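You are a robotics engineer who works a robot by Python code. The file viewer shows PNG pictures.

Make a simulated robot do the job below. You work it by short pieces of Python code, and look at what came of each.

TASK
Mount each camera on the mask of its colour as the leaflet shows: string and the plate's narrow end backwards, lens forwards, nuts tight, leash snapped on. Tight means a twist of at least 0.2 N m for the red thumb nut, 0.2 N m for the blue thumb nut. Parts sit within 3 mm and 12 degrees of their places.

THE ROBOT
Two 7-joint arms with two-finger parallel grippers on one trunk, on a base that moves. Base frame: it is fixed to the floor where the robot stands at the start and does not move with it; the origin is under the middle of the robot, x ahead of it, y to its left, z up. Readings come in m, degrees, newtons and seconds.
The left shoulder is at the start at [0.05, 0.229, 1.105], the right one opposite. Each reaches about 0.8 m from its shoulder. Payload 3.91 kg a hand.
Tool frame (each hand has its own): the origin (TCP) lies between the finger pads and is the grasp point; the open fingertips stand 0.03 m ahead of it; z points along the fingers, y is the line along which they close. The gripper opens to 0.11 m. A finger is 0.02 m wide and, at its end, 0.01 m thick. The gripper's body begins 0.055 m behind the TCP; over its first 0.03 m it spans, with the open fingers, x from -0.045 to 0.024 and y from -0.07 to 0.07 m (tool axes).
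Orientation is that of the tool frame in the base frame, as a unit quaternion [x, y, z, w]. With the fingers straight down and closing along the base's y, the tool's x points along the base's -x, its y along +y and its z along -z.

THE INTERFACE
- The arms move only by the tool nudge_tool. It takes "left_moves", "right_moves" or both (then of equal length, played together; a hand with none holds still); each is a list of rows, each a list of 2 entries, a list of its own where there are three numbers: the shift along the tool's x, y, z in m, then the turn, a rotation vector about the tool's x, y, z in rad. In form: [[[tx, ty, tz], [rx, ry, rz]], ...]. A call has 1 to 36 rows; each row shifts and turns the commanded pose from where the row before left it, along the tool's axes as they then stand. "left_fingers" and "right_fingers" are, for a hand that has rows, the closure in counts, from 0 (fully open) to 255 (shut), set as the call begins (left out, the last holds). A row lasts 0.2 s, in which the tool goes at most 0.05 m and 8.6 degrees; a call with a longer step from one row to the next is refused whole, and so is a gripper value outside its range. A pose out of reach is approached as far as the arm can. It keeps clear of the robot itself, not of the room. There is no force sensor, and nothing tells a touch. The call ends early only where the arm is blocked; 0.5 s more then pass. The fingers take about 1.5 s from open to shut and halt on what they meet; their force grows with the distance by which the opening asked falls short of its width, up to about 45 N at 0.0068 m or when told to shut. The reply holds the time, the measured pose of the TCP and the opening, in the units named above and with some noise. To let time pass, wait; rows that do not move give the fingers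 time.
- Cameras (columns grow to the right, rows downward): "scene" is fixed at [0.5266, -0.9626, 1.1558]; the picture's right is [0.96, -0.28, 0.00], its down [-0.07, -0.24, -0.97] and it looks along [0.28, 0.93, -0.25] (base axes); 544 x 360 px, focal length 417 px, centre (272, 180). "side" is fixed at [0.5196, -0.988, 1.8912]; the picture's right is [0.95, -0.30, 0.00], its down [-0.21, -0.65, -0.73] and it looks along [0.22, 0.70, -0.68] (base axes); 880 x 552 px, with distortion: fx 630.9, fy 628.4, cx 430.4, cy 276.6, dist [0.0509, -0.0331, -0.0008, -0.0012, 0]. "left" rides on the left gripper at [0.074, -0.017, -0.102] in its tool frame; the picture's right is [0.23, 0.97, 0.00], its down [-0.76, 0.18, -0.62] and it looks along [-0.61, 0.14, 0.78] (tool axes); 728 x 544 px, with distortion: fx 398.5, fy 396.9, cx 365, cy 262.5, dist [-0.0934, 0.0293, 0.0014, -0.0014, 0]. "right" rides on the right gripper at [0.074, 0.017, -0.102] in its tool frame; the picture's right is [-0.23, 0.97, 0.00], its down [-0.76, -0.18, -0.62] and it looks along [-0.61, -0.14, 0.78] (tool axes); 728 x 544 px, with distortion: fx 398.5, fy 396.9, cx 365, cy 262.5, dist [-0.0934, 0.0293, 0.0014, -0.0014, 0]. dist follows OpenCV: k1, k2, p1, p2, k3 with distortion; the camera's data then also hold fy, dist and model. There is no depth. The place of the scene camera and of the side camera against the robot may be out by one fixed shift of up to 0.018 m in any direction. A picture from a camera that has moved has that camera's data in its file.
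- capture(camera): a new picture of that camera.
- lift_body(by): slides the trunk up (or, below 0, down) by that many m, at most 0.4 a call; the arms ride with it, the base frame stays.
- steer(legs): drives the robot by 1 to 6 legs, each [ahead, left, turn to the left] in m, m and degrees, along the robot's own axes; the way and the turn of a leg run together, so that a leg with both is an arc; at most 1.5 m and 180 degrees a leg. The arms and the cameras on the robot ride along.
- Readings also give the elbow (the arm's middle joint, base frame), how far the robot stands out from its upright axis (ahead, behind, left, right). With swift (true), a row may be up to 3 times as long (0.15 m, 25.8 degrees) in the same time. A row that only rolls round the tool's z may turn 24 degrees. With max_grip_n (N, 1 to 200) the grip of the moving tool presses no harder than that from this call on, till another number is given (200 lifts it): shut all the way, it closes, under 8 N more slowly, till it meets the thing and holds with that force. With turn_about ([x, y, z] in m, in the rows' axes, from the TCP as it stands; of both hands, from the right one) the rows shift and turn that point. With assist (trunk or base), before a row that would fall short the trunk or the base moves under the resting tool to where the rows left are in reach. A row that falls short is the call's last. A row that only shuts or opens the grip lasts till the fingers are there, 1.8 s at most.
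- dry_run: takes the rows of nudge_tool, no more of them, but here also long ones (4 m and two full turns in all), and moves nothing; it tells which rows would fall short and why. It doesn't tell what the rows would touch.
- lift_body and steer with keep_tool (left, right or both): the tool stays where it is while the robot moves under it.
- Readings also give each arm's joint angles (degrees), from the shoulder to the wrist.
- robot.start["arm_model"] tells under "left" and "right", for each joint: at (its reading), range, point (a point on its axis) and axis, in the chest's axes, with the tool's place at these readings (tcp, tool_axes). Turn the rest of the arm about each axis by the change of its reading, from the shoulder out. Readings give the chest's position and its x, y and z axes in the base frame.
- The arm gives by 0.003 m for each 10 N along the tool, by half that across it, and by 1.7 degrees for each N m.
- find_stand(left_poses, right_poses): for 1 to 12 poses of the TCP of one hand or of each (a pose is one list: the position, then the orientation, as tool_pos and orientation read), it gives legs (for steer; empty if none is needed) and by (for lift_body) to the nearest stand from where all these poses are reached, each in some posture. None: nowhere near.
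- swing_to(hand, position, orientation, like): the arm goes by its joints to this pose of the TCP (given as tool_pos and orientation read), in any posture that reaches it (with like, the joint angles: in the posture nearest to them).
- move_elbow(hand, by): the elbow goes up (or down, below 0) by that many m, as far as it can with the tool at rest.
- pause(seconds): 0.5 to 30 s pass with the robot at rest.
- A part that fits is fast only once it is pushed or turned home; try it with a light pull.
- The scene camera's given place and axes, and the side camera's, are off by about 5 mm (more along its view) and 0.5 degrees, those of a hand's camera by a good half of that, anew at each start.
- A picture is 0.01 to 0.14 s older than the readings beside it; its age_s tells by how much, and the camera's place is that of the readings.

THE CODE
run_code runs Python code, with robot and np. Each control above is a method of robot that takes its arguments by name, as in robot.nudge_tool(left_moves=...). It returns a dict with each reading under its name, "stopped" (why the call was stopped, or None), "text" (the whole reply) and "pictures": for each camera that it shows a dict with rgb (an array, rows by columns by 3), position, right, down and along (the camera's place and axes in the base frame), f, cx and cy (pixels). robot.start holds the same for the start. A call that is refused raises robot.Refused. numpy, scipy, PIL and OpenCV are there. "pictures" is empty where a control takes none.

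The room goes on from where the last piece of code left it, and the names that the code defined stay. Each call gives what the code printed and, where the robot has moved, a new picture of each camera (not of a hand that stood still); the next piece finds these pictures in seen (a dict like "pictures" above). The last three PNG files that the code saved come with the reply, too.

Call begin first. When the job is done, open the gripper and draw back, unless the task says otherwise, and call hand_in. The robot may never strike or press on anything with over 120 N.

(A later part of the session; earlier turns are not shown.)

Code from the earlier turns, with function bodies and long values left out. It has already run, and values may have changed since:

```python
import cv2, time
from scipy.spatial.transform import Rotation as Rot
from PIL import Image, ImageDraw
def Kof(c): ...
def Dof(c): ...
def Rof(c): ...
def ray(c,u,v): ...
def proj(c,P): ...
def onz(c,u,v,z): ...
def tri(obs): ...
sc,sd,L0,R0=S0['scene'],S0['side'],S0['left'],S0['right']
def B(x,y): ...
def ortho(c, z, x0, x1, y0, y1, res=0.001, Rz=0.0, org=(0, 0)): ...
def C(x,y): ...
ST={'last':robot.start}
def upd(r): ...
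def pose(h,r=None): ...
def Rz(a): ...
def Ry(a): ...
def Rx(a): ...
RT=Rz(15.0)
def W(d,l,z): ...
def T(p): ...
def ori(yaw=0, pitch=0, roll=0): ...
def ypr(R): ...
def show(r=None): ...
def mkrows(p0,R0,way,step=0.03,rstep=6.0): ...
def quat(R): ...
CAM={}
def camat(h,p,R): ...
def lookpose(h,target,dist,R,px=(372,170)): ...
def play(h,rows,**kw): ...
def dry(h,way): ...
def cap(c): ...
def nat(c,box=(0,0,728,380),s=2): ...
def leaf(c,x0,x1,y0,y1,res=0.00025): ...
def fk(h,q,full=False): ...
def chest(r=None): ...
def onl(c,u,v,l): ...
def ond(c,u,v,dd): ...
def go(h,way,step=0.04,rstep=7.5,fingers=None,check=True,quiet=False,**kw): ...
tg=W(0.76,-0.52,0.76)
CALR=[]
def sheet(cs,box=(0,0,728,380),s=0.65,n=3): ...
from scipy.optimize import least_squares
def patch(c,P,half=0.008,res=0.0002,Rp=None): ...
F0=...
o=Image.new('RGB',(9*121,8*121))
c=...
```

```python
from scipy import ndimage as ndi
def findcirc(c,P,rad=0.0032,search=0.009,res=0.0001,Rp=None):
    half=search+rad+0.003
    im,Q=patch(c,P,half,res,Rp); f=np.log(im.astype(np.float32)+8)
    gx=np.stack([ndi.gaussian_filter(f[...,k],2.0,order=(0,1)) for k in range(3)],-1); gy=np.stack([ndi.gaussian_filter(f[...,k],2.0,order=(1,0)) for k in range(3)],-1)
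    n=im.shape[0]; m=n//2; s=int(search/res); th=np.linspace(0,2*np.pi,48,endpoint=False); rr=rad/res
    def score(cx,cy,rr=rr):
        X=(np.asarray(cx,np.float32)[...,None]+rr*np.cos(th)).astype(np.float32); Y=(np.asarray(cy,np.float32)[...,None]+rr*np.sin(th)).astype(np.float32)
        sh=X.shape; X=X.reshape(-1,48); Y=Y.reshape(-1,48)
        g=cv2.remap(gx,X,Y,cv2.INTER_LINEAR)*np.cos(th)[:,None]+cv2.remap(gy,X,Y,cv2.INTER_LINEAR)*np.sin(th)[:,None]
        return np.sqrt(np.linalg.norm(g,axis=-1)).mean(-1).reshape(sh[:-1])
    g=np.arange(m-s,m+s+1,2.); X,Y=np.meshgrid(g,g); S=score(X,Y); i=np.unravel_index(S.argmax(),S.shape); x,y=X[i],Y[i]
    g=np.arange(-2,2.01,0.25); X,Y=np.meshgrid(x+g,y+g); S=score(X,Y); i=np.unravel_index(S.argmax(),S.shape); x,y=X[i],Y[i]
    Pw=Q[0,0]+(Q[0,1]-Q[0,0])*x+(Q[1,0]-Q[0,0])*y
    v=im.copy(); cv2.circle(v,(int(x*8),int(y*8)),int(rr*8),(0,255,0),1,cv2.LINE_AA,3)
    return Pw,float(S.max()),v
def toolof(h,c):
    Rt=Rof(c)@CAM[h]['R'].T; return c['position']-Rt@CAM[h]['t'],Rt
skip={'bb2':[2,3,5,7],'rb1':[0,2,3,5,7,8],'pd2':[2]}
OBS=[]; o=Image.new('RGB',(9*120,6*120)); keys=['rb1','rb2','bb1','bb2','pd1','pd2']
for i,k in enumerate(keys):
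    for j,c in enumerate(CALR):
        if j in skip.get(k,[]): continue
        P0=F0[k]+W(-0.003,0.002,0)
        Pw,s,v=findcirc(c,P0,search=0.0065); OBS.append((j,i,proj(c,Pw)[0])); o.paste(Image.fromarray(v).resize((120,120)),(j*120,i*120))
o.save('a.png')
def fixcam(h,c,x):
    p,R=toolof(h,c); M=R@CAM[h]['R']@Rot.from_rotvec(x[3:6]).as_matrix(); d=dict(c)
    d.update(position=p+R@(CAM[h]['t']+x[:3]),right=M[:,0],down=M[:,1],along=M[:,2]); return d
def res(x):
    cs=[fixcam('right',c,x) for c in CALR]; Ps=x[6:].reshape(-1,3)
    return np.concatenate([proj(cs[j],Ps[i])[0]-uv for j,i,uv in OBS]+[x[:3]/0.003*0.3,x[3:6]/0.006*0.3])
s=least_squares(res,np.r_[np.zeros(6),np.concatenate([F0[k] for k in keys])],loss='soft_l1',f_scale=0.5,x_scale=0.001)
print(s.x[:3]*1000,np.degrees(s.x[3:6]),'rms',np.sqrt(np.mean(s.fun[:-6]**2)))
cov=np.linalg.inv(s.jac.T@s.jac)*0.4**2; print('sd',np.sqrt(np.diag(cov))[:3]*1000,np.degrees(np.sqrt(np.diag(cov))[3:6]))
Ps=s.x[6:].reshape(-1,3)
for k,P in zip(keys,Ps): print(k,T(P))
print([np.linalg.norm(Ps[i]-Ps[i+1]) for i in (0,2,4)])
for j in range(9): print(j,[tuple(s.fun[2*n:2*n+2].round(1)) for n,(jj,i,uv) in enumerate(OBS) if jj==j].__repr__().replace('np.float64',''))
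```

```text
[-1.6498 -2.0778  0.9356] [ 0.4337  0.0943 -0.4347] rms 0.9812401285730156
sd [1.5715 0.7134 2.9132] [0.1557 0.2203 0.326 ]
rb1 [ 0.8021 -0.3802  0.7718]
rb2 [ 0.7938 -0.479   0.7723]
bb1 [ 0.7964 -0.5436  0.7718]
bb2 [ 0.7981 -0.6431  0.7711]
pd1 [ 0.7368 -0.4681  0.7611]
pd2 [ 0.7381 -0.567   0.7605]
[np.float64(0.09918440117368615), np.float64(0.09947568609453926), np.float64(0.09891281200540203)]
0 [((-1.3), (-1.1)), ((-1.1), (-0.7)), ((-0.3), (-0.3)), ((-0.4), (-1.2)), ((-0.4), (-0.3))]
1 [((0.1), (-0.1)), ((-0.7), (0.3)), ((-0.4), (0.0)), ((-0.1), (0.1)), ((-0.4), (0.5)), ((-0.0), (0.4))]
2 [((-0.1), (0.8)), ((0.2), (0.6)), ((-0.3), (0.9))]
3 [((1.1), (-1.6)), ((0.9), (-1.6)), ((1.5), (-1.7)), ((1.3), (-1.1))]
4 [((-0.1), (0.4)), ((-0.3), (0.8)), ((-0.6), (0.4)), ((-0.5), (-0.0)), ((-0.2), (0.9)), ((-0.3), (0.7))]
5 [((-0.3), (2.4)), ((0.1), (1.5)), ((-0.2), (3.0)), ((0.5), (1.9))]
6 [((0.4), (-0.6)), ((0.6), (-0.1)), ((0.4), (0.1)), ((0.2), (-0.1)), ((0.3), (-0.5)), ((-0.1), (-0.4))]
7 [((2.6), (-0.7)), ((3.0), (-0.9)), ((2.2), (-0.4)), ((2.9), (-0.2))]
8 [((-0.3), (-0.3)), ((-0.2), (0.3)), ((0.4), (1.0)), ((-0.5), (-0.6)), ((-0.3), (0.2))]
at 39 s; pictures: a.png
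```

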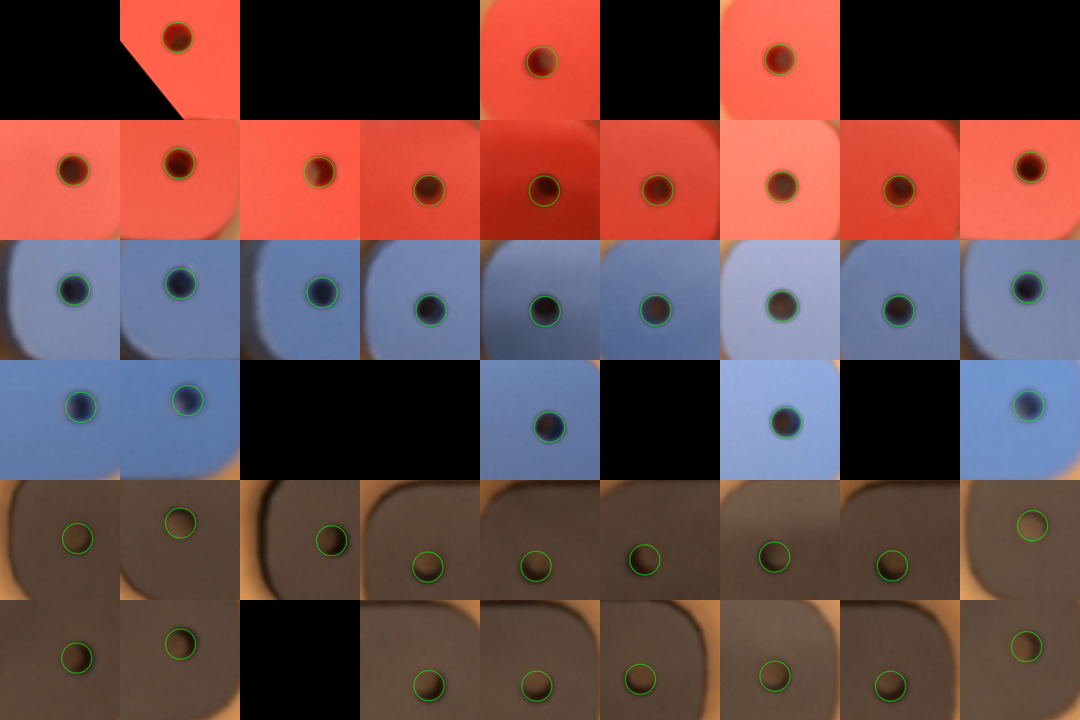

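```python
def probe(tag):
    r=robot.capture(camera='right'); upd(r); c=r['pictures']['right']; p,R=pose('right'); pc,Rc=toolof('right',c)
    uv=[proj(c,findcirc(c,Ps[i],search=0.004)[0])[0] for i in (1,2)]
    e=[T(onz(fixcam('right',c,s.x),*u,Ps[i][2])-Ps[i])[:2]*1000 for u,i in zip(uv,(1,2))]
    print(tag,'read',(1000*T(p)).round(1),ypr(R).round(2),'| from cam',(1000*T(pc-p)).round(1),(ypr(Rc)-ypr(R)).round(2),'| px',np.mean(uv,0).round(2),'err',np.mean(e,0).round(2))
go('right',(W(0.76,-0.49,0.87),ori(-90)))
for i in range(4): probe('rest')
for i in range(2):
    upd(robot.nudge_tool(right_moves=[[[0,0,0],[0,0,0]]])); probe('zero')
for dy in [0.0005,0.0005,0.001,0.002,-0.0005,-0.0005,-0.001,-0.002]:
    upd(robot.nudge_tool(right_moves=[[[0,dy,0],[0,0,0]]])); probe('y %+.1f'%(dy*1000))
for dy in [0.0005,0.0005,0.001,0.002,-0.0005,-0.0005,-0.001,-0.002]:
    upd(robot.nudge_tool(right_moves=[[[dy,0,0],[0,0,0]]])); probe('x %+.1f'%(dy*1000))
```

```text
right at [ 0.7616 -0.4876  0.8693] [-89.73  -0.34  -0.12] err mm [ 1.6  2.4 -0.7] w 0.11 q [73.6, 67.5, -93.6, 105.0, -101.0, 73.5, -50.7]
rest read [ 761.6 -487.6  869.3] [-89.73  -0.34  -0.12] | from cam [-0.4  0.3  0.4] [-0.1  -0.09  0.01] | px [439.  162.4] err [ 1.22 -0.93]
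rest read [ 761.6 -487.6  869.3] [-89.73  -0.34  -0.12] | from cam [-0.4  0.3  0.4] [-0.1  -0.09  0.01] | px [439.   162.37] err [ 1.22 -0.92]
rest read [ 761.6 -487.6  869.3] [-89.73  -0.34  -0.12] | from cam [-0.4  0.3  0.4] [-0.1  -0.09  0.01] | px [439.   162.39] err [ 1.22 -0.93]
rest read [ 761.6 -487.6  869.3] [-89.73  -0.34  -0.12] | from cam [-0.4  0.3  0.4] [-0.1  -0.09  0.01] | px [439.02 162.4 ] err [ 1.23 -0.94]
zero read [ 762.2 -487.3  869. ] [-89.72  -0.32   0.04] | from cam [-1.   1.5  1.8] [-0.14 -0.09  0.02] | px [437.7  163.42] err [ 0.83 -0.38]
zero read [ 762.  -487.3  869.1] [-89.72  -0.32   0.04] | from cam [-1.   1.6  1.8] [-0.14 -0.11  0.05] | px [437.84 163.17] err [ 0.81 -0.29]
y +0.5 read [ 762.3 -489.4  869.2] [-89.72  -0.32   0.04] | from cam [-1.3  1.5  1.5] [-0.17 -0.07  0.03] | px [436.94 160.43] err [ 0.46 -0.76]
y +0.5 read [ 762.3 -489.3  869.2] [-89.72  -0.32   0.04] | from cam [-1.3  1.5  1.5] [-0.19 -0.08  0.03] | px [436.87 160.49] err [ 0.42 -0.66]
y +1.0 read [ 764.3 -489.1  870.8] [-89.72  -0.32   0.04] | from cam [-3.1  0.6  0.8] [-0.24 -0.11  0.05] | px [434.23 160.75] err [-0.73 -1.59]
y +2.0 read [ 765.  -489.2  870. ] [-89.72  -0.32   0.04] | from cam [0.1 2.3 1.4] [-0.11 -0.16  0.1 ] | px [431.56 162.07] err [ 1.78 -0.14]
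y -0.5 read [ 765.4 -488.6  869.7] [-89.72  -0.32   0.04] | from cam [-1.9  0.3  3.1] [-0.18 -0.17  0.06] | px [431.66 160.3 ] err [ 0.4  -1.25]
y -0.5 read [ 765.3 -488.5  869.6] [-89.72  -0.32   0.04] | from cam [-1.9  0.3  3.1] [-0.17 -0.18  0.05] | px [432.03 160.43] err [ 0.47 -1.26]
y -1.0 read [ 762.9 -489.1  870.7] [-89.72  -0.32   0.04] | from cam [-0.9  1.   1.3] [-0.26 -0.06  0.05] | px [434.87 158.37] err [ 0.62 -0.21]
y -2.0 read [ 760.7 -489.9  871.4] [-89.72  -0.3    0.2 ] | from cam [0.3 1.3 2.2] [-0.17 -0.08 -0.13] | px [439.   157.52] err [ 2.03 -1.34]
x +0.5 read [ 761.4 -488.3  871.6] [-89.72  -0.32   0.04] | from cam [-1.5  1.   1.1] [-0.15 -0.03 -0.01] | px [438.43 159.66] err [ 0.21 -0.78]
x +0.5 read [ 761.4 -488.4  871.7] [-89.72  -0.32   0.04] | from cam [-1.5  1.1  1.1] [-0.16 -0.02 -0.01] | px [438.28 159.5 ] err [ 0.25 -0.79]
x +1.0 read [ 761.4 -487.2  871.6] [-89.89  -0.32   0.04] | from cam [-1.8  1.2  0.4] [-0.05 -0.23  0.06] | px [438.99 161.89] err [ 0.14 -0.17]
x +2.0 read [ 760.9 -485.6  869.5] [-89.72  -0.39   0.13] | from cam [-2.2  1.6  2.8] [-0.1   0.08 -0.12] | px [440.33 166.64] err [-0.41 -1.6 ]
x -0.5 read [ 760.9 -485.6  869.7] [-89.72  -0.39   0.13] | from cam [-2.1  1.6  2.8] [-0.09  0.07 -0.1 ] | px [440.16 166.36] err [-0.37 -1.49]
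x -0.5 read [ 761.5 -485.4  870.9] [-89.89  -0.23   0.11] | from cam [-3.2 -0.5  1. ] [-0.15 -0.15 -0.08] | px [440.49 164.28] err [-0.65 -1.94]
x -1.0 read [ 759.7 -486.4  870.3] [-89.89  -0.32   0.04] | from cam [-0.1  0.7  2.6] [-0.05 -0.06 -0.01] | px [441.38 162.55] err [ 1.38 -1.31]
x -2.0 read [ 759.6 -489.5  870.5] [-89.89  -0.32   0.04] | from cam [-0.2  1.5  1.9] [-0.02 -0.04 -0.02] | px [440.18 159.14] err [ 0.65 -1.24]
at 47 s; pictures: scene, right, side
```

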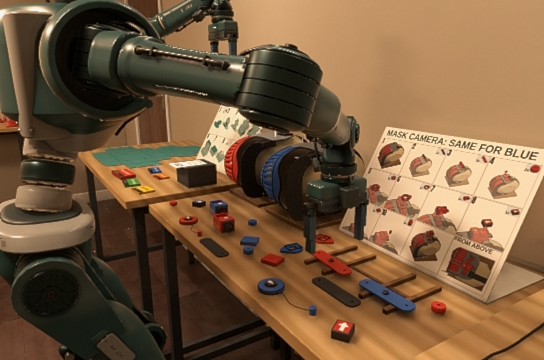

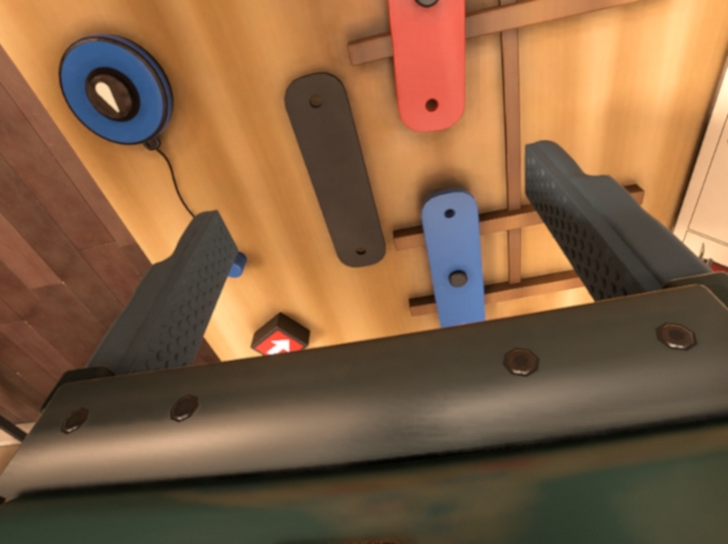

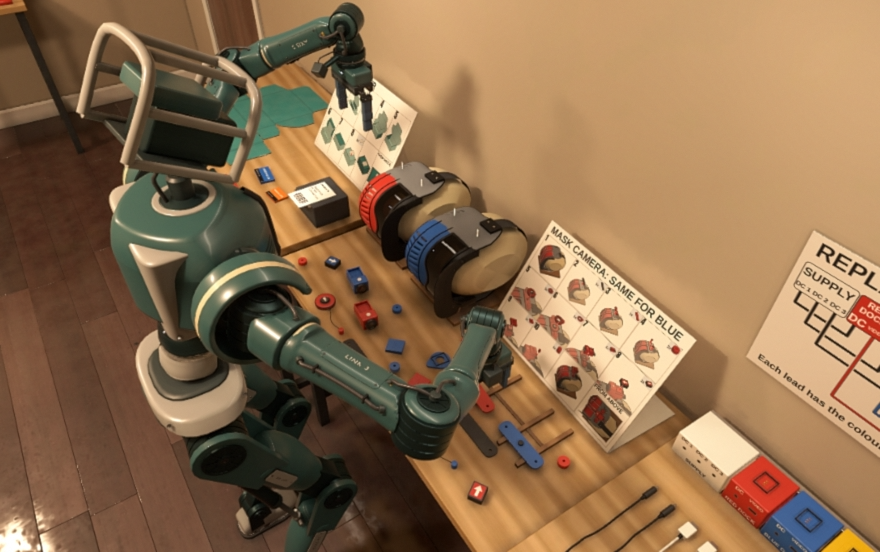

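```python
PR=[([0.7571,-0.4852,0.8874],[-89.89,-0.14,0.18]),([0.7364,-0.4995,0.8828],[-39.82,-0.09,-0.14]),([0.7587,-0.4543,0.8591],[-90.59,20.14,0.16]),([0.7859,-0.4962,0.885],[-139.97,-0.31,-0.1]),([0.7933,-0.5186,0.8854],[-179.83,0.34,-0.05]),([0.7856,-0.545,0.883],[134.98,-0.14,0.08]),([0.7591,-0.5192,0.8903],[-179.88,-15.24,0.4]),([0.7931,-0.5355,0.8854],[-137.36,-9.85,-15.67]),([0.7155,-0.4957,0.9305],[-87.65,-9.18,15.16])]
for c,(p,e) in zip(CALR,PR): c['tp']=W(*p); c['tR']=ori(*e); c['hand']='right'
print([ (c['tR'].T@(c['position']-c['tp'])*1000).round(1).tolist() for c in CALR])
MT={'right':np.array([0.074,0.017,-0.102]),'left':np.array([0.074,-0.017,-0.102])}
def mount(c,x):
    h=c['hand']; M=c['tR']@CAM[h]['R']@Rot.from_rotvec(x[3:6]).as_matrix(); d=dict(c)
    d.update(position=c['tp']+c['tR']@(MT[h]+x[:3]),right=M[:,0],down=M[:,1],along=M[:,2]); return d
def res(x):
    cs=[mount(c,x) for c in CALR]; Ps=x[6:].reshape(-1,3)
    return np.concatenate([proj(cs[j],Ps[i])[0]-uv for j,i,uv in OBS]+[x[:3]/0.003*0.3,x[3:6]/0.006*0.3])
s=least_squares(res,np.r_[np.zeros(6),np.concatenate([F0[k] for k in keys])],loss='soft_l1',f_scale=0.5,x_scale=0.001)
print(s.x[:3]*1000,np.degrees(s.x[3:6]),'rms',np.sqrt(np.mean(s.fun[:-6]**2)))
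cov=np.linalg.inv(s.jac.T@s.jac)*0.4**2; print('sd',np.sqrt(np.diag(cov))[:3]*1000,np.degrees(np.sqrt(np.diag(cov))[3:6]))
Ps=s.x[6:].reshape(-1,3)
for k,P in zip(keys,Ps): print(k,T(P))
print([np.linalg.norm(Ps[i]-Ps[i+1]) for i in (0,2,4)])
for j in range(9): print(j,[s.fun[2*n:2*n+2].round(1).tolist() for n,(jj,i,uv) in enumerate(OBS) if jj==j])
```

```text
[[72.8, 17.8, -102.3], [74.2, 17.0, -103.1], [75.4, 17.3, -101.0], [73.9, 16.8, -102.8], [74.1, 18.2, -103.0], [74.3, 18.2, -101.7], [74.0, 17.5, -103.4], [73.1, 16.4, -102.4], [73.1, 17.6, -102.8]]
[ 3.6294 -0.8899 -8.2917] [ 0.0425  0.1212 -0.2193] rms 0.6901931546549546
sd [2.2172 0.7515 3.9575] [0.1444 0.2196 0.3205]
rb1 [ 0.8039 -0.3754  0.774 ]
rb2 [ 0.7956 -0.4775  0.7755]
bb1 [ 0.7981 -0.5439  0.7753]
bb2 [ 0.7993 -0.645   0.776 ]
pd1 [ 0.7368 -0.4661  0.7642]
pd2 [ 0.738  -0.5677  0.7634]
[np.float64(0.10248598300008822), np.float64(0.10116921928277198), np.float64(0.10166641313721213)]
0 [[0.5, 0.7], [0.4, 0.3], [0.4, -0.2], [1.3, 0.5], [0.9, -0.1]]
1 [[-0.0, -0.0], [-0.9, 1.1], [-0.8, 0.5], [-0.5, -0.1], [-0.3, 1.0], [-0.5, 0.2]]
2 [[-0.4, -1.7], [-0.2, -2.3], [-0.2, -1.3]]
3 [[-0.1, 0.8], [-0.1, 0.4], [0.3, 0.7], [0.3, 0.4]]
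4 [[0.5, -0.1], [0.1, -0.3], [0.2, -0.8], [0.3, -0.1], [0.4, -0.1], [0.3, -0.7]]
5 [[0.9, 1.5], [0.6, 1.2], [1.0, 1.7], [0.9, 0.8]]
6 [[-0.8, 0.0], [-0.7, -0.2], [-0.6, -0.1], [-0.8, 0.3], [-0.9, -0.2], [-1.0, -0.2]]
7 [[0.2, -0.5], [0.0, -0.2], [-0.2, -0.8], [-0.1, -0.5]]
8 [[0.1, -0.9], [0.1, -0.1], [0.6, 0.3], [-0.7, -1.2], [-0.5, -0.2]]
at 47 s; pictures: none, as the robot has not moved
```

```python
XM={'right':np.zeros(6),'left':np.zeros(6)}
def cap(h):
    r=robot.capture(camera=h); upd(r); c=dict(r['pictures'][h])
    if h in('left','right'):
        c['tp'],c['tR']=pose(h); c['hand']=h; c['w']=r[h+'_width']; c['raw']={k:c[k] for k in('position','right','down','along')}; c['q']=r[h+'_joint angles']; c['chest']=r['chest position']
    return c
c0=cap('right'); m0=mount(c0,XM['right'])
g0=cv2.cvtColor(c0['rgb'],cv2.COLOR_RGB2GRAY)
msk=np.zeros_like(g0); cv2.fillPoly(msk,[np.array([(45,15),(690,15),(660,120),(510,125),(510,300),(260,340),(255,200),(150,190)])],255)
pts=cv2.goodFeaturesToTrack(g0,80,0.01,10,mask=msk); P3=np.array([onz(m0,*p[0],0.765) for p in pts]); print(len(pts))
def track(c):
    g=cv2.cvtColor(c['rgb'],cv2.COLOR_RGB2GRAY); p1,st,er=cv2.calcOpticalFlowPyrLK(g0,g,pts,None,winSize=(15,15),maxLevel=2)
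    ok=st[:,0]==1
    def f(x):
        d=dict(c0); d['tp']=c0['tp']+x[:3]; d['tR']=Rot.from_rotvec(x[3:]).as_matrix()@c0['tR']
        return (proj(mount(d,XM['right']),P3[ok])-p1[ok,0]).ravel()
    s=least_squares(f,np.zeros(6),loss='soft_l1',f_scale=0.2,x_scale=0.001); return T(s.x[:3])*1000,np.degrees(T(s.x[3:]))
cum=np.zeros(3); LOG=[]
def stepx(d,n=1,z=0):
    global cum
    d=np.array(d,float); cum=cum+d; v=ori(-90).T@W(*d)/1000/n
    upd(robot.nudge_tool(right_moves=[[list(v),[0,0,0]]]*n+[[[0,0,0],[0,0,0]]]*z)); c=cap('right'); t,rv=track(c)
    rd=T(c['tp']-c0['tp'])*1000; pc=T(toolof('right',c)[0]-toolof('right',c0)[0])*1000
    LOG.append((cum,t,rd,pc))
    print('cmd',cum.round(1),'true-cmd',(t-cum).round(2),'rot',rv.round(2),'read-true',(rd-t).round(1),'cam-true',(pc-t).round(1),'chest',(1000*T(c['chest'])).round(1))
for i in range(2): stepx([0,0,0],1,3)
for i in range(10): stepx([0.3,0,0])
for i in range(5): stepx([0,0.6,0],1,3)
for i in range(4): stepx([0,0,-2],2,0)
stepx([-3,-3,8],2,2)
```

```text
Traceback (most recent call last):
  File "code16", line 8, in <module>
    c0=cap('right'); m0=mount(c0,XM['right'])
  File "code16", line 6, in cap
    c['tp'],c['tR']=pose(h); c['hand']=h; c['w']=r[h+'_width']; c['raw']={k:c[k] for k in('position','right','down','along')}; c['q']=r[h+'_joint angles']; c['chest']=r['chest position']
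                                                 ~^^^^^^^^^^^^
KeyError: 'right_width'
at 47 s; pictures: none, as the robot has not moved
```

```python
r=robot.capture(camera='right'); print({k:v for k,v in r.items() if k!='pictures'})
def cap(h):
    r=robot.capture(camera=h); c=dict(r['pictures'][h]); r=ST['last']
    if h in('left','right'):
        c['tp'],c['tR']=pose(h); c['hand']=h; c['w']=r[h+'_width']; c['raw']={k:c[k] for k in('position','right','down','along')}; c['q']=r[h+'_joint angles']; c['chest']=r['chest position']
    return c
upd(robot.pause(seconds=1))
c0=cap('right'); m0=mount(c0,XM['right'])
g0=cv2.cvtColor(c0['rgb'],cv2.COLOR_RGB2GRAY)
msk=np.zeros_like(g0); cv2.fillPoly(msk,[np.array([(45,15),(690,15),(660,120),(510,125),(510,300),(260,340),(255,200),(150,190)])],255)
pts=cv2.goodFeaturesToTrack(g0,80,0.01,10,mask=msk); P3=np.array([onz(m0,*p[0],0.765) for p in pts]); print(len(pts))
def track(c):
    g=cv2.cvtColor(c['rgb'],cv2.COLOR_RGB2GRAY); p1,st,er=cv2.calcOpticalFlowPyrLK(g0,g,pts,None,winSize=(15,15),maxLevel=2)
    ok=st[:,0]==1
    def f(x):
        d=dict(c0); d['tp']=c0['tp']+x[:3]; d['tR']=Rot.from_rotvec(x[3:]).as_matrix()@c0['tR']
        return (proj(mount(d,XM['right']),P3[ok])-p1[ok,0]).ravel()
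    s=least_squares(f,np.zeros(6),loss='soft_l1',f_scale=0.2,x_scale=0.001); return T(s.x[:3])*1000,np.degrees(T(s.x[3:]))
cum=np.zeros(3); LOG=[]
def stepx(d,n=1,z=0):
    global cum
    d=np.array(d,float); cum=cum+d; v=ori(-90).T@W(*d)/1000/n
    upd(robot.nudge_tool(right_moves=[[list(v),[0,0,0]]]*n+[[[0,0,0],[0,0,0]]]*z)); c=cap('right'); t,rv=track(c)
    rd=T(c['tp']-c0['tp'])*1000; pc=T(toolof('right',c)[0]-toolof('right',c0)[0])*1000
    LOG.append((cum,t,rd,pc))
    print('cmd',cum.round(1),'true-cmd',(t-cum).round(2),'rot',rv.round(2),'read-true',(rd-t).round(1),'cam-true',(pc-t).round(1),'chest',(1000*T(c['chest'])).round(1))
for i in range(2): stepx([0,0,0],1,3)
for i in range(10): stepx([0.3,0,0])
for i in range(5): stepx([0,0.6,0],1,3)
for i in range(4): stepx([0,0,-2],2,0)
stepx([-3,-3,8],2,2)
```

```text
{'stopped': None, 'text': 'taken', 'taken': ''}
46
cmd [0. 0. 0.] true-cmd [0.45 0.01 0.05] rot [ 0.    0.18 -0.05] read-true [-0.5 -0.  -0. ] cam-true [-0.4 -0.  -0. ] chest [ 344.9 -149.4 1187.8]
cmd [0. 0. 0.] true-cmd [ 0.5  -0.01  0.05] rot [-0.01  0.2  -0.06] read-true [-0.5  0.  -0.1] cam-true [-0.4 -0.  -0.1] chest [ 344.9 -149.4 1187.8]
cmd [0.3 0.  0. ] true-cmd [ 0.89 -0.94  0.11] rot [ 0.08  0.13 -0.08] read-true [ 0.3  1.4 -0.2] cam-true [-0.5  1.5  0.2] chest [ 344.9 -149.4 1187.8]
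cmd [0.6 0.  0. ] true-cmd [ 0.48 -0.55  0.07] rot [-0.01  0.04 -0.01] read-true [0.4 1.1 0. ] cam-true [-0.2  1.2  0.3] chest [ 344.9 -149.4 1187.8]
cmd [0.9 0.  0. ] true-cmd [ 0.2  -0.47  0.1 ] rot [-0.    0.05 -0.01] read-true [ 0.4  1.  -0. ] cam-true [-0.4  1.2  0.3] chest [ 344.9 -149.4 1187.8]
cmd [1.2 0.  0. ] true-cmd [ 0.65 -1.07 -0.1 ] rot [-0.04  0.05 -0.02] read-true [ 0.5  0.3 -0. ] cam-true [ 0.6  0.5 -0.8] chest [ 344.9 -149.4 1187.8]
cmd [1.5 0.  0. ] true-cmd [ 0.9  -0.86  0.01] rot [-0.1   0.21 -0.05] read-true [0.1 0.2 0.1] cam-true [ 0.1  0.4 -0.8] chest [ 344.9 -149.4 1187.8]
cmd [1.8 0.  0. ] true-cmd [ 0.19 -0.89  0.01] rot [-0.04  0.05  0.  ] read-true [0.4 0.2 0.1] cam-true [ 0.6  0.4 -0.8] chest [ 344.9 -149.4 1187.8]
cmd [2.1 0.  0. ] true-cmd [ 1.13 -1.11  0.17] rot [ 0.1   0.12 -0.11] read-true [ 0.3  2.2 -0.9] cam-true [-1.1  0.7 -0. ] chest [ 344.9 -149.4 1187.8]
cmd [2.4 0.  0. ] true-cmd [ 0.49 -0.72 -0.06] rot [-0.05  0.07 -0.  ] read-true [ 0.5  1.9 -0.7] cam-true [-1.   0.4  0.1] chest [ 344.9 -149.4 1187.8]
cmd [2.7 0.  0. ] true-cmd [ 0.9  -0.27  0.16] rot [ 0.14  0.14 -0.1 ] read-true [0.2 1.5 0.2] cam-true [-0.9  0.2  0.1] chest [ 344.9 -149.4 1187.8]
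cmd [3. 0. 0.] true-cmd [ 0.8   0.01 -0.04] rot [-0.05  0.22 -0.08] read-true [0.1 1.2 0.4] cam-true [-1.  -0.2  0.3] chest [ 344.9 -149.4 1187.8]
cmd [3.  0.6 0. ] true-cmd [ 0.41 -0.55  0.04] rot [-0.01  0.05 -0.01] read-true [0.4 1.2 0.4] cam-true [-0.7 -0.2  0.2] chest [ 344.9 -149.4 1187.8]
cmd [3.  1.2 0. ] true-cmd [ 1.32 -0.26 -0.04] rot [-0.07  0.2  -0.09] read-true [-0.7  0.8  0.3] cam-true [-1.7  0.3 -0.8] chest [ 344.9 -149.4 1187.8]
cmd [3.  1.8 0. ] true-cmd [ 0.13 -0.19  0.02] rot [-0.04  0.08 -0.03] read-true [ 0.3  1.4 -0.2] cam-true [-1.1 -0.2 -0.3] chest [ 344.9 -149.4 1187.8]
cmd [3.  2.4 0. ] true-cmd [ 0.09 -0.9  -0.05] rot [-0.04  0.06 -0.02] read-true [ 0.3  1.4 -0.1] cam-true [-1.  -0.2 -0.3] chest [ 344.9 -149.4 1187.8]
cmd [3. 3. 0.] true-cmd [ 1.07 -1.09  0.32] rot [ 0.18  0.14 -0.18] read-true [-0.3  0.7  0.3] cam-true [-0.9  0.2  0.9] chest [ 344.9 -149.4 1187.8]
cmd [ 3.  3. -2.] true-cmd [ 0.9  -0.65  0.67] rot [-0.03  0.13 -0.07] read-true [0.7 1.2 1.5] cam-true [-1.1  0.   1. ] chest [ 344.9 -149.4 1187.8]
cmd [ 3.  3. -4.] true-cmd [ 0.66 -0.6   0.13] rot [-0.06  0.08 -0.03] read-true [0.7 0.5 1.7] cam-true [-0.7  0.5  0. ] chest [ 344.9 -149.4 1187.8]
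cmd [ 3.  3. -6.] true-cmd [ 0.83 -0.63 -0.45] rot [-0.05  0.17 -0.08] read-true [ 0.6 -1.   0.7] cam-true [0.5 0.7 1.1] chest [ 344.9 -149.4 1187.8]
cmd [ 3.  3. -8.] true-cmd [ 0.44 -0.71 -0.6 ] rot [-0.04  0.01 -0.03] read-true [-1.   1.4  0.6] cam-true [-0.3 -0.   0.2] chest [ 344.9 -149.4 1187.8]
cmd [-0.  0.  0.] true-cmd [ 0.69 -0.16 -1.09] rot [-0.01  0.17 -0.05] read-true [-0.2  0.6 -0. ] cam-true [-1.7  0.5  0.4] chest [ 344.9 -149.4 1187.8]
at 62 s; pictures: scene, side
```

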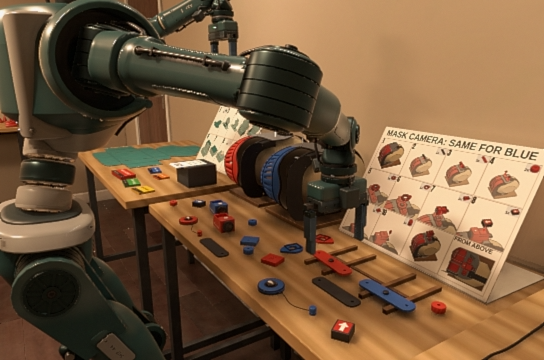

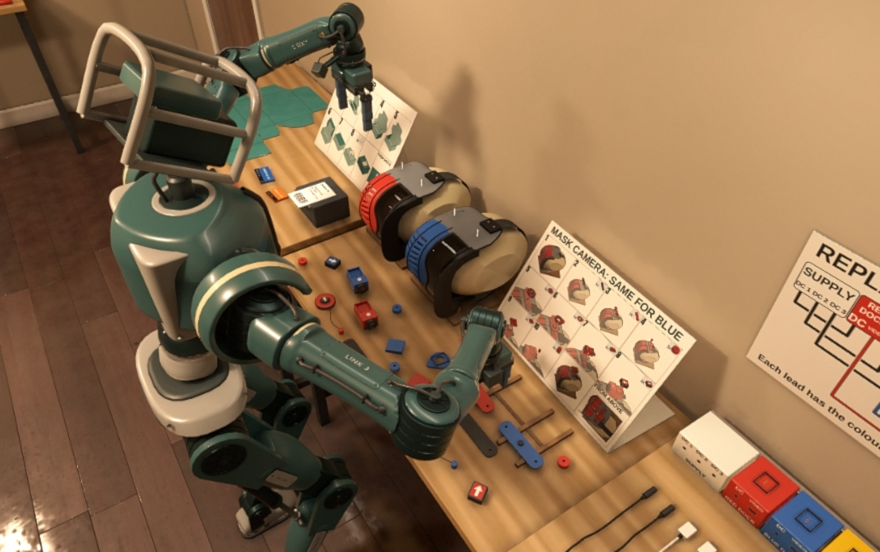

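```python
EST={}
def reset(h):
    p,R=pose(h); EST[h]=dict(p=p,R=R,v=0.7**2,vr=0.1**2,free=True)
def fuse(h,p,R,sp=0.65,sr=0.09):
    e=EST[h]; k=e['v']/(e['v']+sp**2); e['p']=e['p']+k*(p-e['p']); e['v']*=1-k
    k=e['vr']/(e['vr']+sr**2); e['R']=e['R']@Rot.from_rotvec(k*Rot.from_matrix(e['R'].T@R).as_rotvec()).as_matrix(); e['vr']*=1-k
def est(h): return EST[h]['p'].copy(),EST[h]['R'].copy()
def dev(h):
    p,R=pose(h); e=EST[h]; return 1000*T(p-e['p']),np.degrees(T(Rot.from_matrix(R@e['R'].T).as_rotvec()))
def advance(h,rows):
    e=EST[h]; L=0;A=0
    for t,rv in rows:
        e['p']=e['p']+e['R']@np.array(t); e['R']=e['R']@Rot.from_rotvec(rv).as_matrix(); L+=np.linalg.norm(t); A+=np.degrees(np.linalg.norm(rv))
    e['v']+=0.1**2+(L*4)**2+(A*0.006)**2; e['vr']+=0.01**2+(L*0.6)**2+(A*0.002)**2
    return L,A
def play(h,rows,free=True,**kw):
    r=None
    for i in range(0,len(rows),36):
        rr=rows[i:i+36]; r=upd(robot.nudge_tool(**{h+'_moves':rr},**kw))
        if r.get('stopped'): reset(h); break
        L,A=advance(h,rr); EST[h]['free']=free; EST[h]['fresh']=free and (L>0.0012 or A>1)
        if EST[h]['fresh'] and i+36>=len(rows): fuse(h,*pose(h))
    return r
Z=[[0,0,0],[0,0,0]]
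def dry(h,way):
    if isinstance(way,tuple): way=[way]
    p,R=est(h); rows=mkrows(p,R,way,0.1,20)
    return robot.dry_run(**{h+'_moves':rows})['text']
def go(h,way,step=0.04,rstep=7.5,fingers=None,check=True,quiet=False,free=True,settle=1,**kw):
    if isinstance(way,tuple): way=[way]
    if check:
        t=dry(h,way)
        if 'every row' not in t: print('NOT MOVED:',t); raise RuntimeError('unreachable')
    p,R=est(h); rows=mkrows(p,R,way,step,rstep)+[Z]*settle
    if fingers is not None: kw[h+'_fingers']=int(fingers)
    r=play(h,rows,free,**kw); p,R=est(h); dp,dr=dev(h)
    if not quiet: print(h,'cmd',(1000*T(p)).round(1),ypr(R).round(2),'dev',dp.round(1),dr.round(2),'w',r[h+'_width'],'q',[round(x) for x in r[h+'_joint angles']])
    if r.get('stopped'): raise RuntimeError('stopped')
    return r
def rel(h,d=(0,0,0),yaw=0,**kw):
    p,R=est(h); kw.setdefault('check',False); return go(h,(p+W(*d)/1000,Rz(yaw)@R),**kw)
def cap(h):
    r=robot.capture(camera=h); c=dict(r['pictures'][h]); r=ST['last']
    if h in('left','right'):
        c['hand']=h; c['w']=r[h+'_width']; c['q']=r[h+'_joint angles']
        Rt=Rof(c)@CAM[h]['R'].T; pt=c['position']-Rt@MT[h]; c['rawtool']=(pt,Rt); c['read']=pose(h)
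        if EST[h].get('fresh'): fuse(h,pt,Rt); EST[h]['fresh']=False
        if EST[h]['free']: c['tp'],c['tR']=est(h)
        else: c['tp']=(pt+pose(h)[0])/2; c['tR']=Rt
        c=mount(c,XM[h])
    return c
# the given mount's axes, exactly
for h,sg in(('right',1),('left',-1)):
    al=np.array([-0.61,-0.14*sg,0.78]); print(h,CAM[h]['R'].T.round(3).tolist())
reset('left'); reset('right')
def jig(h,n=2):
    for i in range(n):
        rel(h,(0,0,2),quiet=True); cap(h); rel(h,(0,0,-2),quiet=True); c=cap(h)
    return c
CALR=[]
for yaw,tx,ty,dist in [(-90,0,0,0.20),(-90,0,0,0.33),(-40,0,0,0.23),(-90,0,-20,0.24),(-135,0,0,0.25),(-180,0,0,0.25),(-225,0,0,0.25),(-265,0,0,0.23),(-180,0,25,0.25),(-180,-20,0,0.3),(-135,20,10,0.25),(-90,-25,10,0.28),(-90,0,25,0.22)]:
    R=ori(yaw)@Rx(tx)@Ry(ty); p=lookpose('right',tg,dist,R,(375,170))
    try: go('right',(p,R),quiet=True)
    except RuntimeError as e:
        if 'stopped' in str(e): raise
        continue
    cap('right'); CALR.append(jig('right')); print((1000*T(EST['right']['p']-p)).round(1),(ypr(EST['right']['R'])-ypr(R)).round(2))
sheet(CALR,s=0.48,n=4).save('a.png')
```

```text
right [[-0.226, 0.974, -0.001], [-0.761, -0.177, -0.624], [-0.608, -0.14, 0.781]]
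left [[0.227, 0.974, 0.001], [-0.761, 0.178, -0.623], [-0.607, 0.14, 0.782]]
[ 0.1 -0.5  0.9] [-0.32  0.07 -0.1 ]
[-0.8 -0.6 -0.4] [ 0.15  0.03 -0.02]
[0.9 0.7 1.1] [-0.07 -0.07 -0.15]
[-0.8 -0.3 -0.5] [-0.11 -0.06  0.5 ]
[ 0.4 -0.  -0. ] [ 0.03  0.2  -0.3 ]
[-0.1  0.3 -0.2] [359.96  -0.17   0.18]
[ 0.1  0.1 -0.2] [-0.08 -0.1   0.05]
[-0.3  0.2  0.1] [ 0.26 -0.13  0.1 ]
[ 0.9 -0.3 -0.4] [359.77   0.02  -0.2 ]
[-0.4  0.1  0.9] [-359.92   -0.19   -0.07]
[ 0.1  0.7 -0.3] [-0.1  -0.02 -0.33]
[-0.6 -0.4 -0.2] [ 0.06  0.18 -0.28]
[ 0.4 -0.5  0.3] [0.25 0.04 0.28]
at 114 s; pictures: scene, right, side, a.png
```

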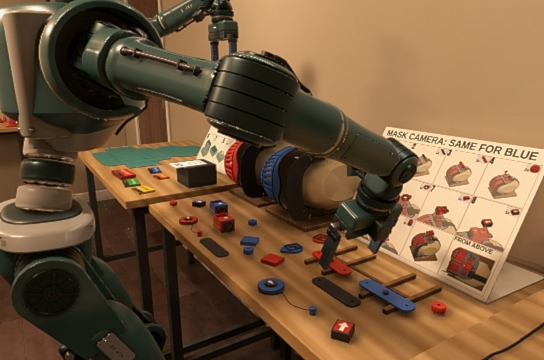

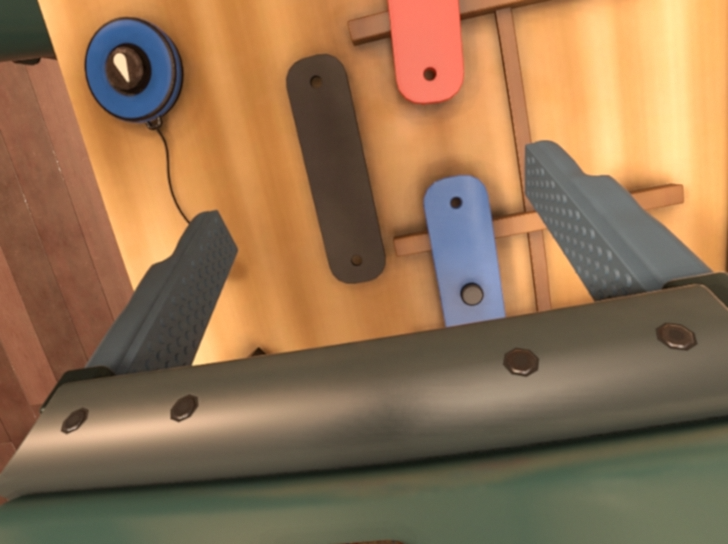

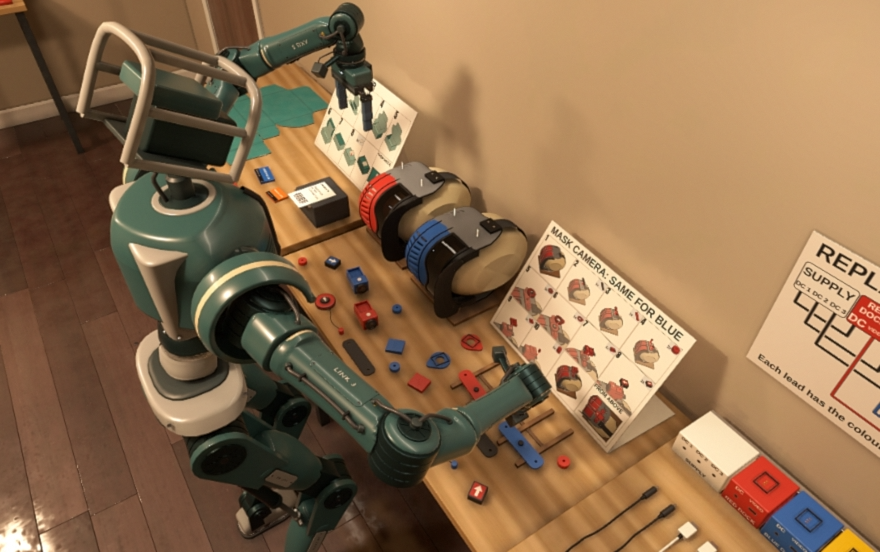

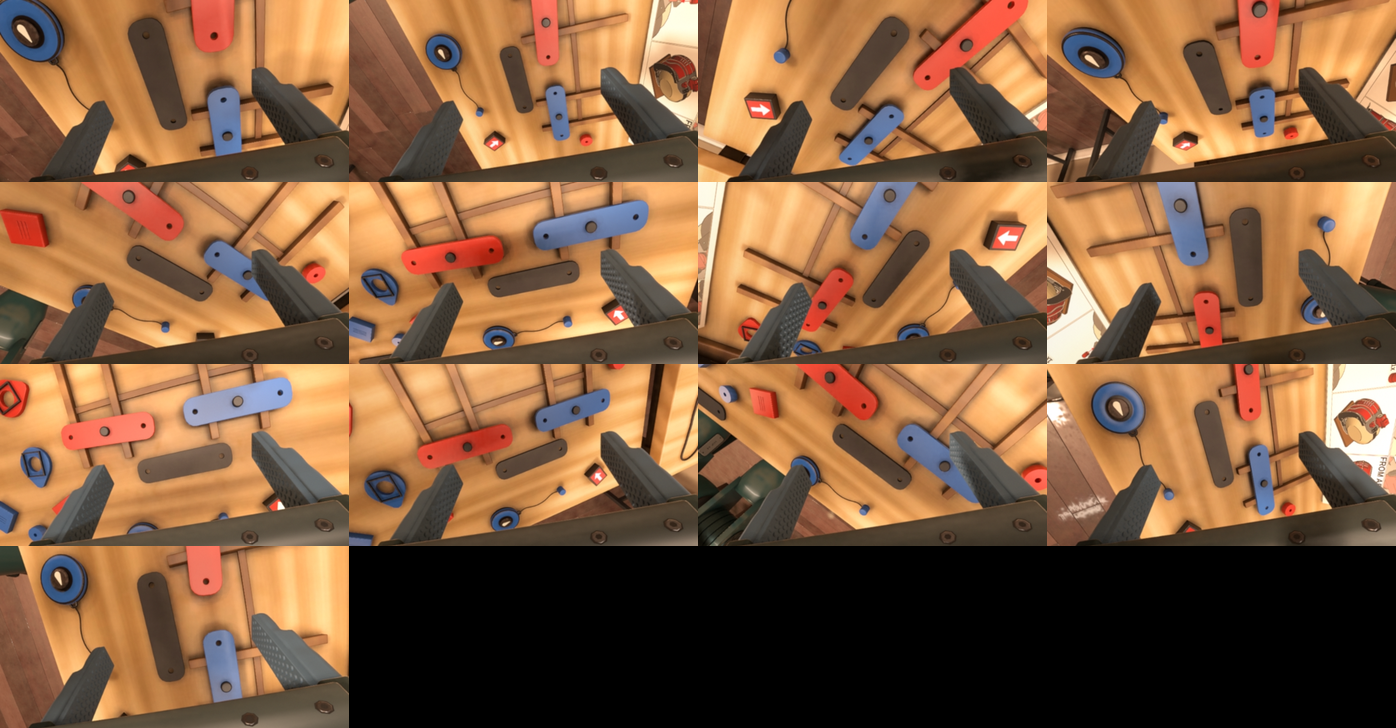

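```python
GM={}
def gripmask(h):
    if h=='right': poly=[[(0,500),(45,400),(60,375),(88,362),(148,262),(172,250),(192,212),(220,206),(242,250),(195,362),(592,295),(523,192),(523,142),(552,136),(582,168),(612,172),(700,272),(728,270),(728,544),(0,544)]]
    else: poly=[[(0,330),(35,278),(62,276),(142,186),(166,184),(192,150),(224,152),(222,205),(162,312),(536,368),(492,252),(514,218),(538,220),(560,266),(580,276),(640,376),(728,470),(728,544),(0,544)]]
    m=np.zeros((544,728),np.uint8); cv2.fillPoly(m,[np.array(poly[0])],255); return cv2.dilate(m,np.ones((17,17),np.uint8))
GM={h:gripmask(h) for h in('left','right')}
def visible(c,P,mg=12):
    u,v=proj(c,P)[0]; Q=(P-c['position'])@Rof(c)
    return Q[2]>0.03 and mg<u<728-mg and mg<v<544-mg and GM[c['hand']][int(v),int(u)]==0
def calib(h,CAL,PP,rad=0.0032,search=0.004,pairs=()):
    O=[]
    for j,c in enumerate(CAL):
        m=mount(c,XM[h])
        for i,P in enumerate(PP):
            if visible(m,P): O.append((j,i,proj(m,findcirc(m,P,rad=rad,search=search)[0])[0]))
    n=len(CAL); k=len(PP)
    def res(x):
        Q=x[6:6+3*k].reshape(-1,3); D=x[6+3*k:].reshape(-1,6); cs=[]
        for c,dd in zip(CAL,D):
            d=dict(c); d['tp']=c['tp']+dd[:3]; d['tR']=Rot.from_rotvec(dd[3:]).as_matrix()@(Rot.from_matrix([c['tR'],c['rawtool'][1]]).mean().as_matrix()); cs.append(mount(d,x))
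        return np.concatenate([(proj(cs[j],Q[i])[0]-uv)/0.25 for j,i,uv in O]+[x[:3]/0.002,x[3:6]/0.005,(D[:,:3]/0.0004).ravel(),(D[:,3:]/np.radians(0.07)).ravel()]+[[(np.linalg.norm(Q[a]-Q[b])-0.1)/0.0001] for a,b in pairs])
    s=least_squares(res,np.r_[XM[h],np.ravel(PP),np.zeros(6*n)],loss='soft_l1',f_scale=2,x_scale=0.001)
    sd_=np.sqrt(np.diag(np.linalg.inv(s.jac.T@s.jac))); D=s.x[6+3*k:].reshape(-1,6)
    print('mount',(s.x[:3]*1000).round(2),np.degrees(s.x[3:6]).round(3),'sd',(sd_[:3]*1000).round(2),np.degrees(sd_[3:6]).round(3),'px rms',0.25*np.sqrt(np.mean(s.fun[:2*len(O)]**2)).round(3),'pose rms',(1000*D[:,:3].std(0)).round(2),np.degrees(D[:,3:].std(0)).round(3),len(O))
    return s.x[:6],s.x[6:6+3*k].reshape(-1,3)
PP=[W(0.803,-0.378,0.772),W(0.7945,-0.478,0.772),W(0.797,-0.5437,0.772),W(0.7985,-0.644,0.772),W(0.7368,-0.467,0.761),W(0.738,-0.5673,0.761)]
x,Q=calib('right',CALR,PP)
print(np.array([T(q) for q in Q])); print([np.linalg.norm(Q[i]-Q[i+1]) for i in (0,2,4)])
XM['right']=x
x,Q=calib('right',CALR,list(Q),search=0.002,pairs=[(0,1),(2,3),(4,5)])
print(np.array([T(q) for q in Q])); XM['right']=x; HOLES=Q
```

```text
mount [-2.34 -2.55  3.2 ] [0.118 0.154 0.12 ] sd [0.58 0.42 1.15] [0.074 0.119 0.153] px rms 0.153 pose rms [0.26 0.25 0.23] [0.027 0.016 0.027] 62
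[[ 0.8023 -0.3832  0.7733]
 [ 0.7938 -0.4801  0.7748]
 [ 0.7958 -0.5432  0.7749]
 [ 0.7966 -0.64    0.7747]
 [ 0.7379 -0.469   0.7634]
 [ 0.7385 -0.5657  0.7633]]
[np.float64(0.097356739791165), np.float64(0.09677442758376795), np.float64(0.09668819123239095)]
mount [ 0.92 -2.33 -3.92] [0.156 0.193 0.117] sd [0.34 0.43 0.62] [0.076 0.121 0.157] px rms 0.1785 pose rms [0.34 0.46 0.68] [0.035 0.017 0.022] 62
[[ 0.8036 -0.3793  0.774 ]
 [ 0.7948 -0.4789  0.7751]
 [ 0.7969 -0.544   0.7752]
 [ 0.7977 -0.644   0.7747]
 [ 0.737  -0.4673  0.7631]
 [ 0.7377 -0.5673  0.763 ]]
at 114 s; pictures: none, as the robot has not moved
```

```python
xa,Qa=calib('right',CALR,list(HOLES),search=0.002); XM['right']=xa; HOLES=Qa
def grip(h,n,**kw):
    r=upd(robot.nudge_tool(**{h+'_moves':[Z],h+'_fingers':int(n)},**kw)); return r[h+'_width']
go('right',(W(0.72,-0.45,0.90),ori(-90)))
FG=[]
for n in (0,80,160,215,255):
    w=grip('right',n); upd(robot.pause(seconds=0.5)); c=cap('right'); FG.append(c); print(n,w,c['w'])
grip('right',0)
def tp(c,P): return proj(c,c['tp']+np.atleast_2d(P)@c['tR'].T)
def zoom(c,u,v,half=40,s=4,marks=(),col=(0,255,0)):
    u0,v0=int(round(u))-half,int(round(v))-half
    im=Image.fromarray(c['rgb']).crop((u0,v0,u0+2*half,v0+2*half)).resize((2*half*s,2*half*s),Image.BICUBIC); d=ImageDraw.Draw(im)
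    for m in marks:
        x,y=(m[0]-u0+0.5)*s,(m[1]-v0+0.5)*s; d.ellipse([x-1.5,y-1.5,x+1.5,y+1.5],fill=col)
    d.text((2,2),'%d,%d'%(u0,v0),fill='white'); return im
def tile(ims,n):
    w=max(i.width for i in ims); h=max(i.height for i in ims); o=Image.new('RGB',(w*min(n,len(ims)),h*((len(ims)+n-1)//n)))
    for i,im in enumerate(ims): o.paste(im,((i%n)*w,(i//n)*h))
    return o
ims=[]
for sg in(-1,1):
    for c in FG[:4]:
        w=c['w']/2; m=tp(c,[[0.01,sg*w,0.03],[-0.01,sg*w,0.03],[0.01,sg*(w+0.01),0.03],[0,sg*w,0.03]]); ims.append(zoom(c,*m[3],40,4,m))
tile(ims,4).save('a.png'); Image.fromarray(FG[4]['rgb']).save('b.png')
```

```text
mount [-2.56 -2.64  3.54] [0.13  0.173 0.098] sd [0.58 0.42 1.15] [0.074 0.119 0.153] px rms 0.145 pose rms [0.25 0.25 0.21] [0.027 0.016 0.028] 62
right cmd [ 720.6 -449.9  899.1] [-90.07   0.06   0.19] dev [ 0.9  0.2 -1.3] [-0.07 -0.2  -0.07] w 0.11 q [66, 70, -82, 119, -105, 81, -40]
0 0.11 0.11
80 0.075 0.075
160 0.0412 0.0412
215 0.0169 0.0169
255 0.0 0.0
at 124 s; pictures: scene, right, side, a.png, b.png
```

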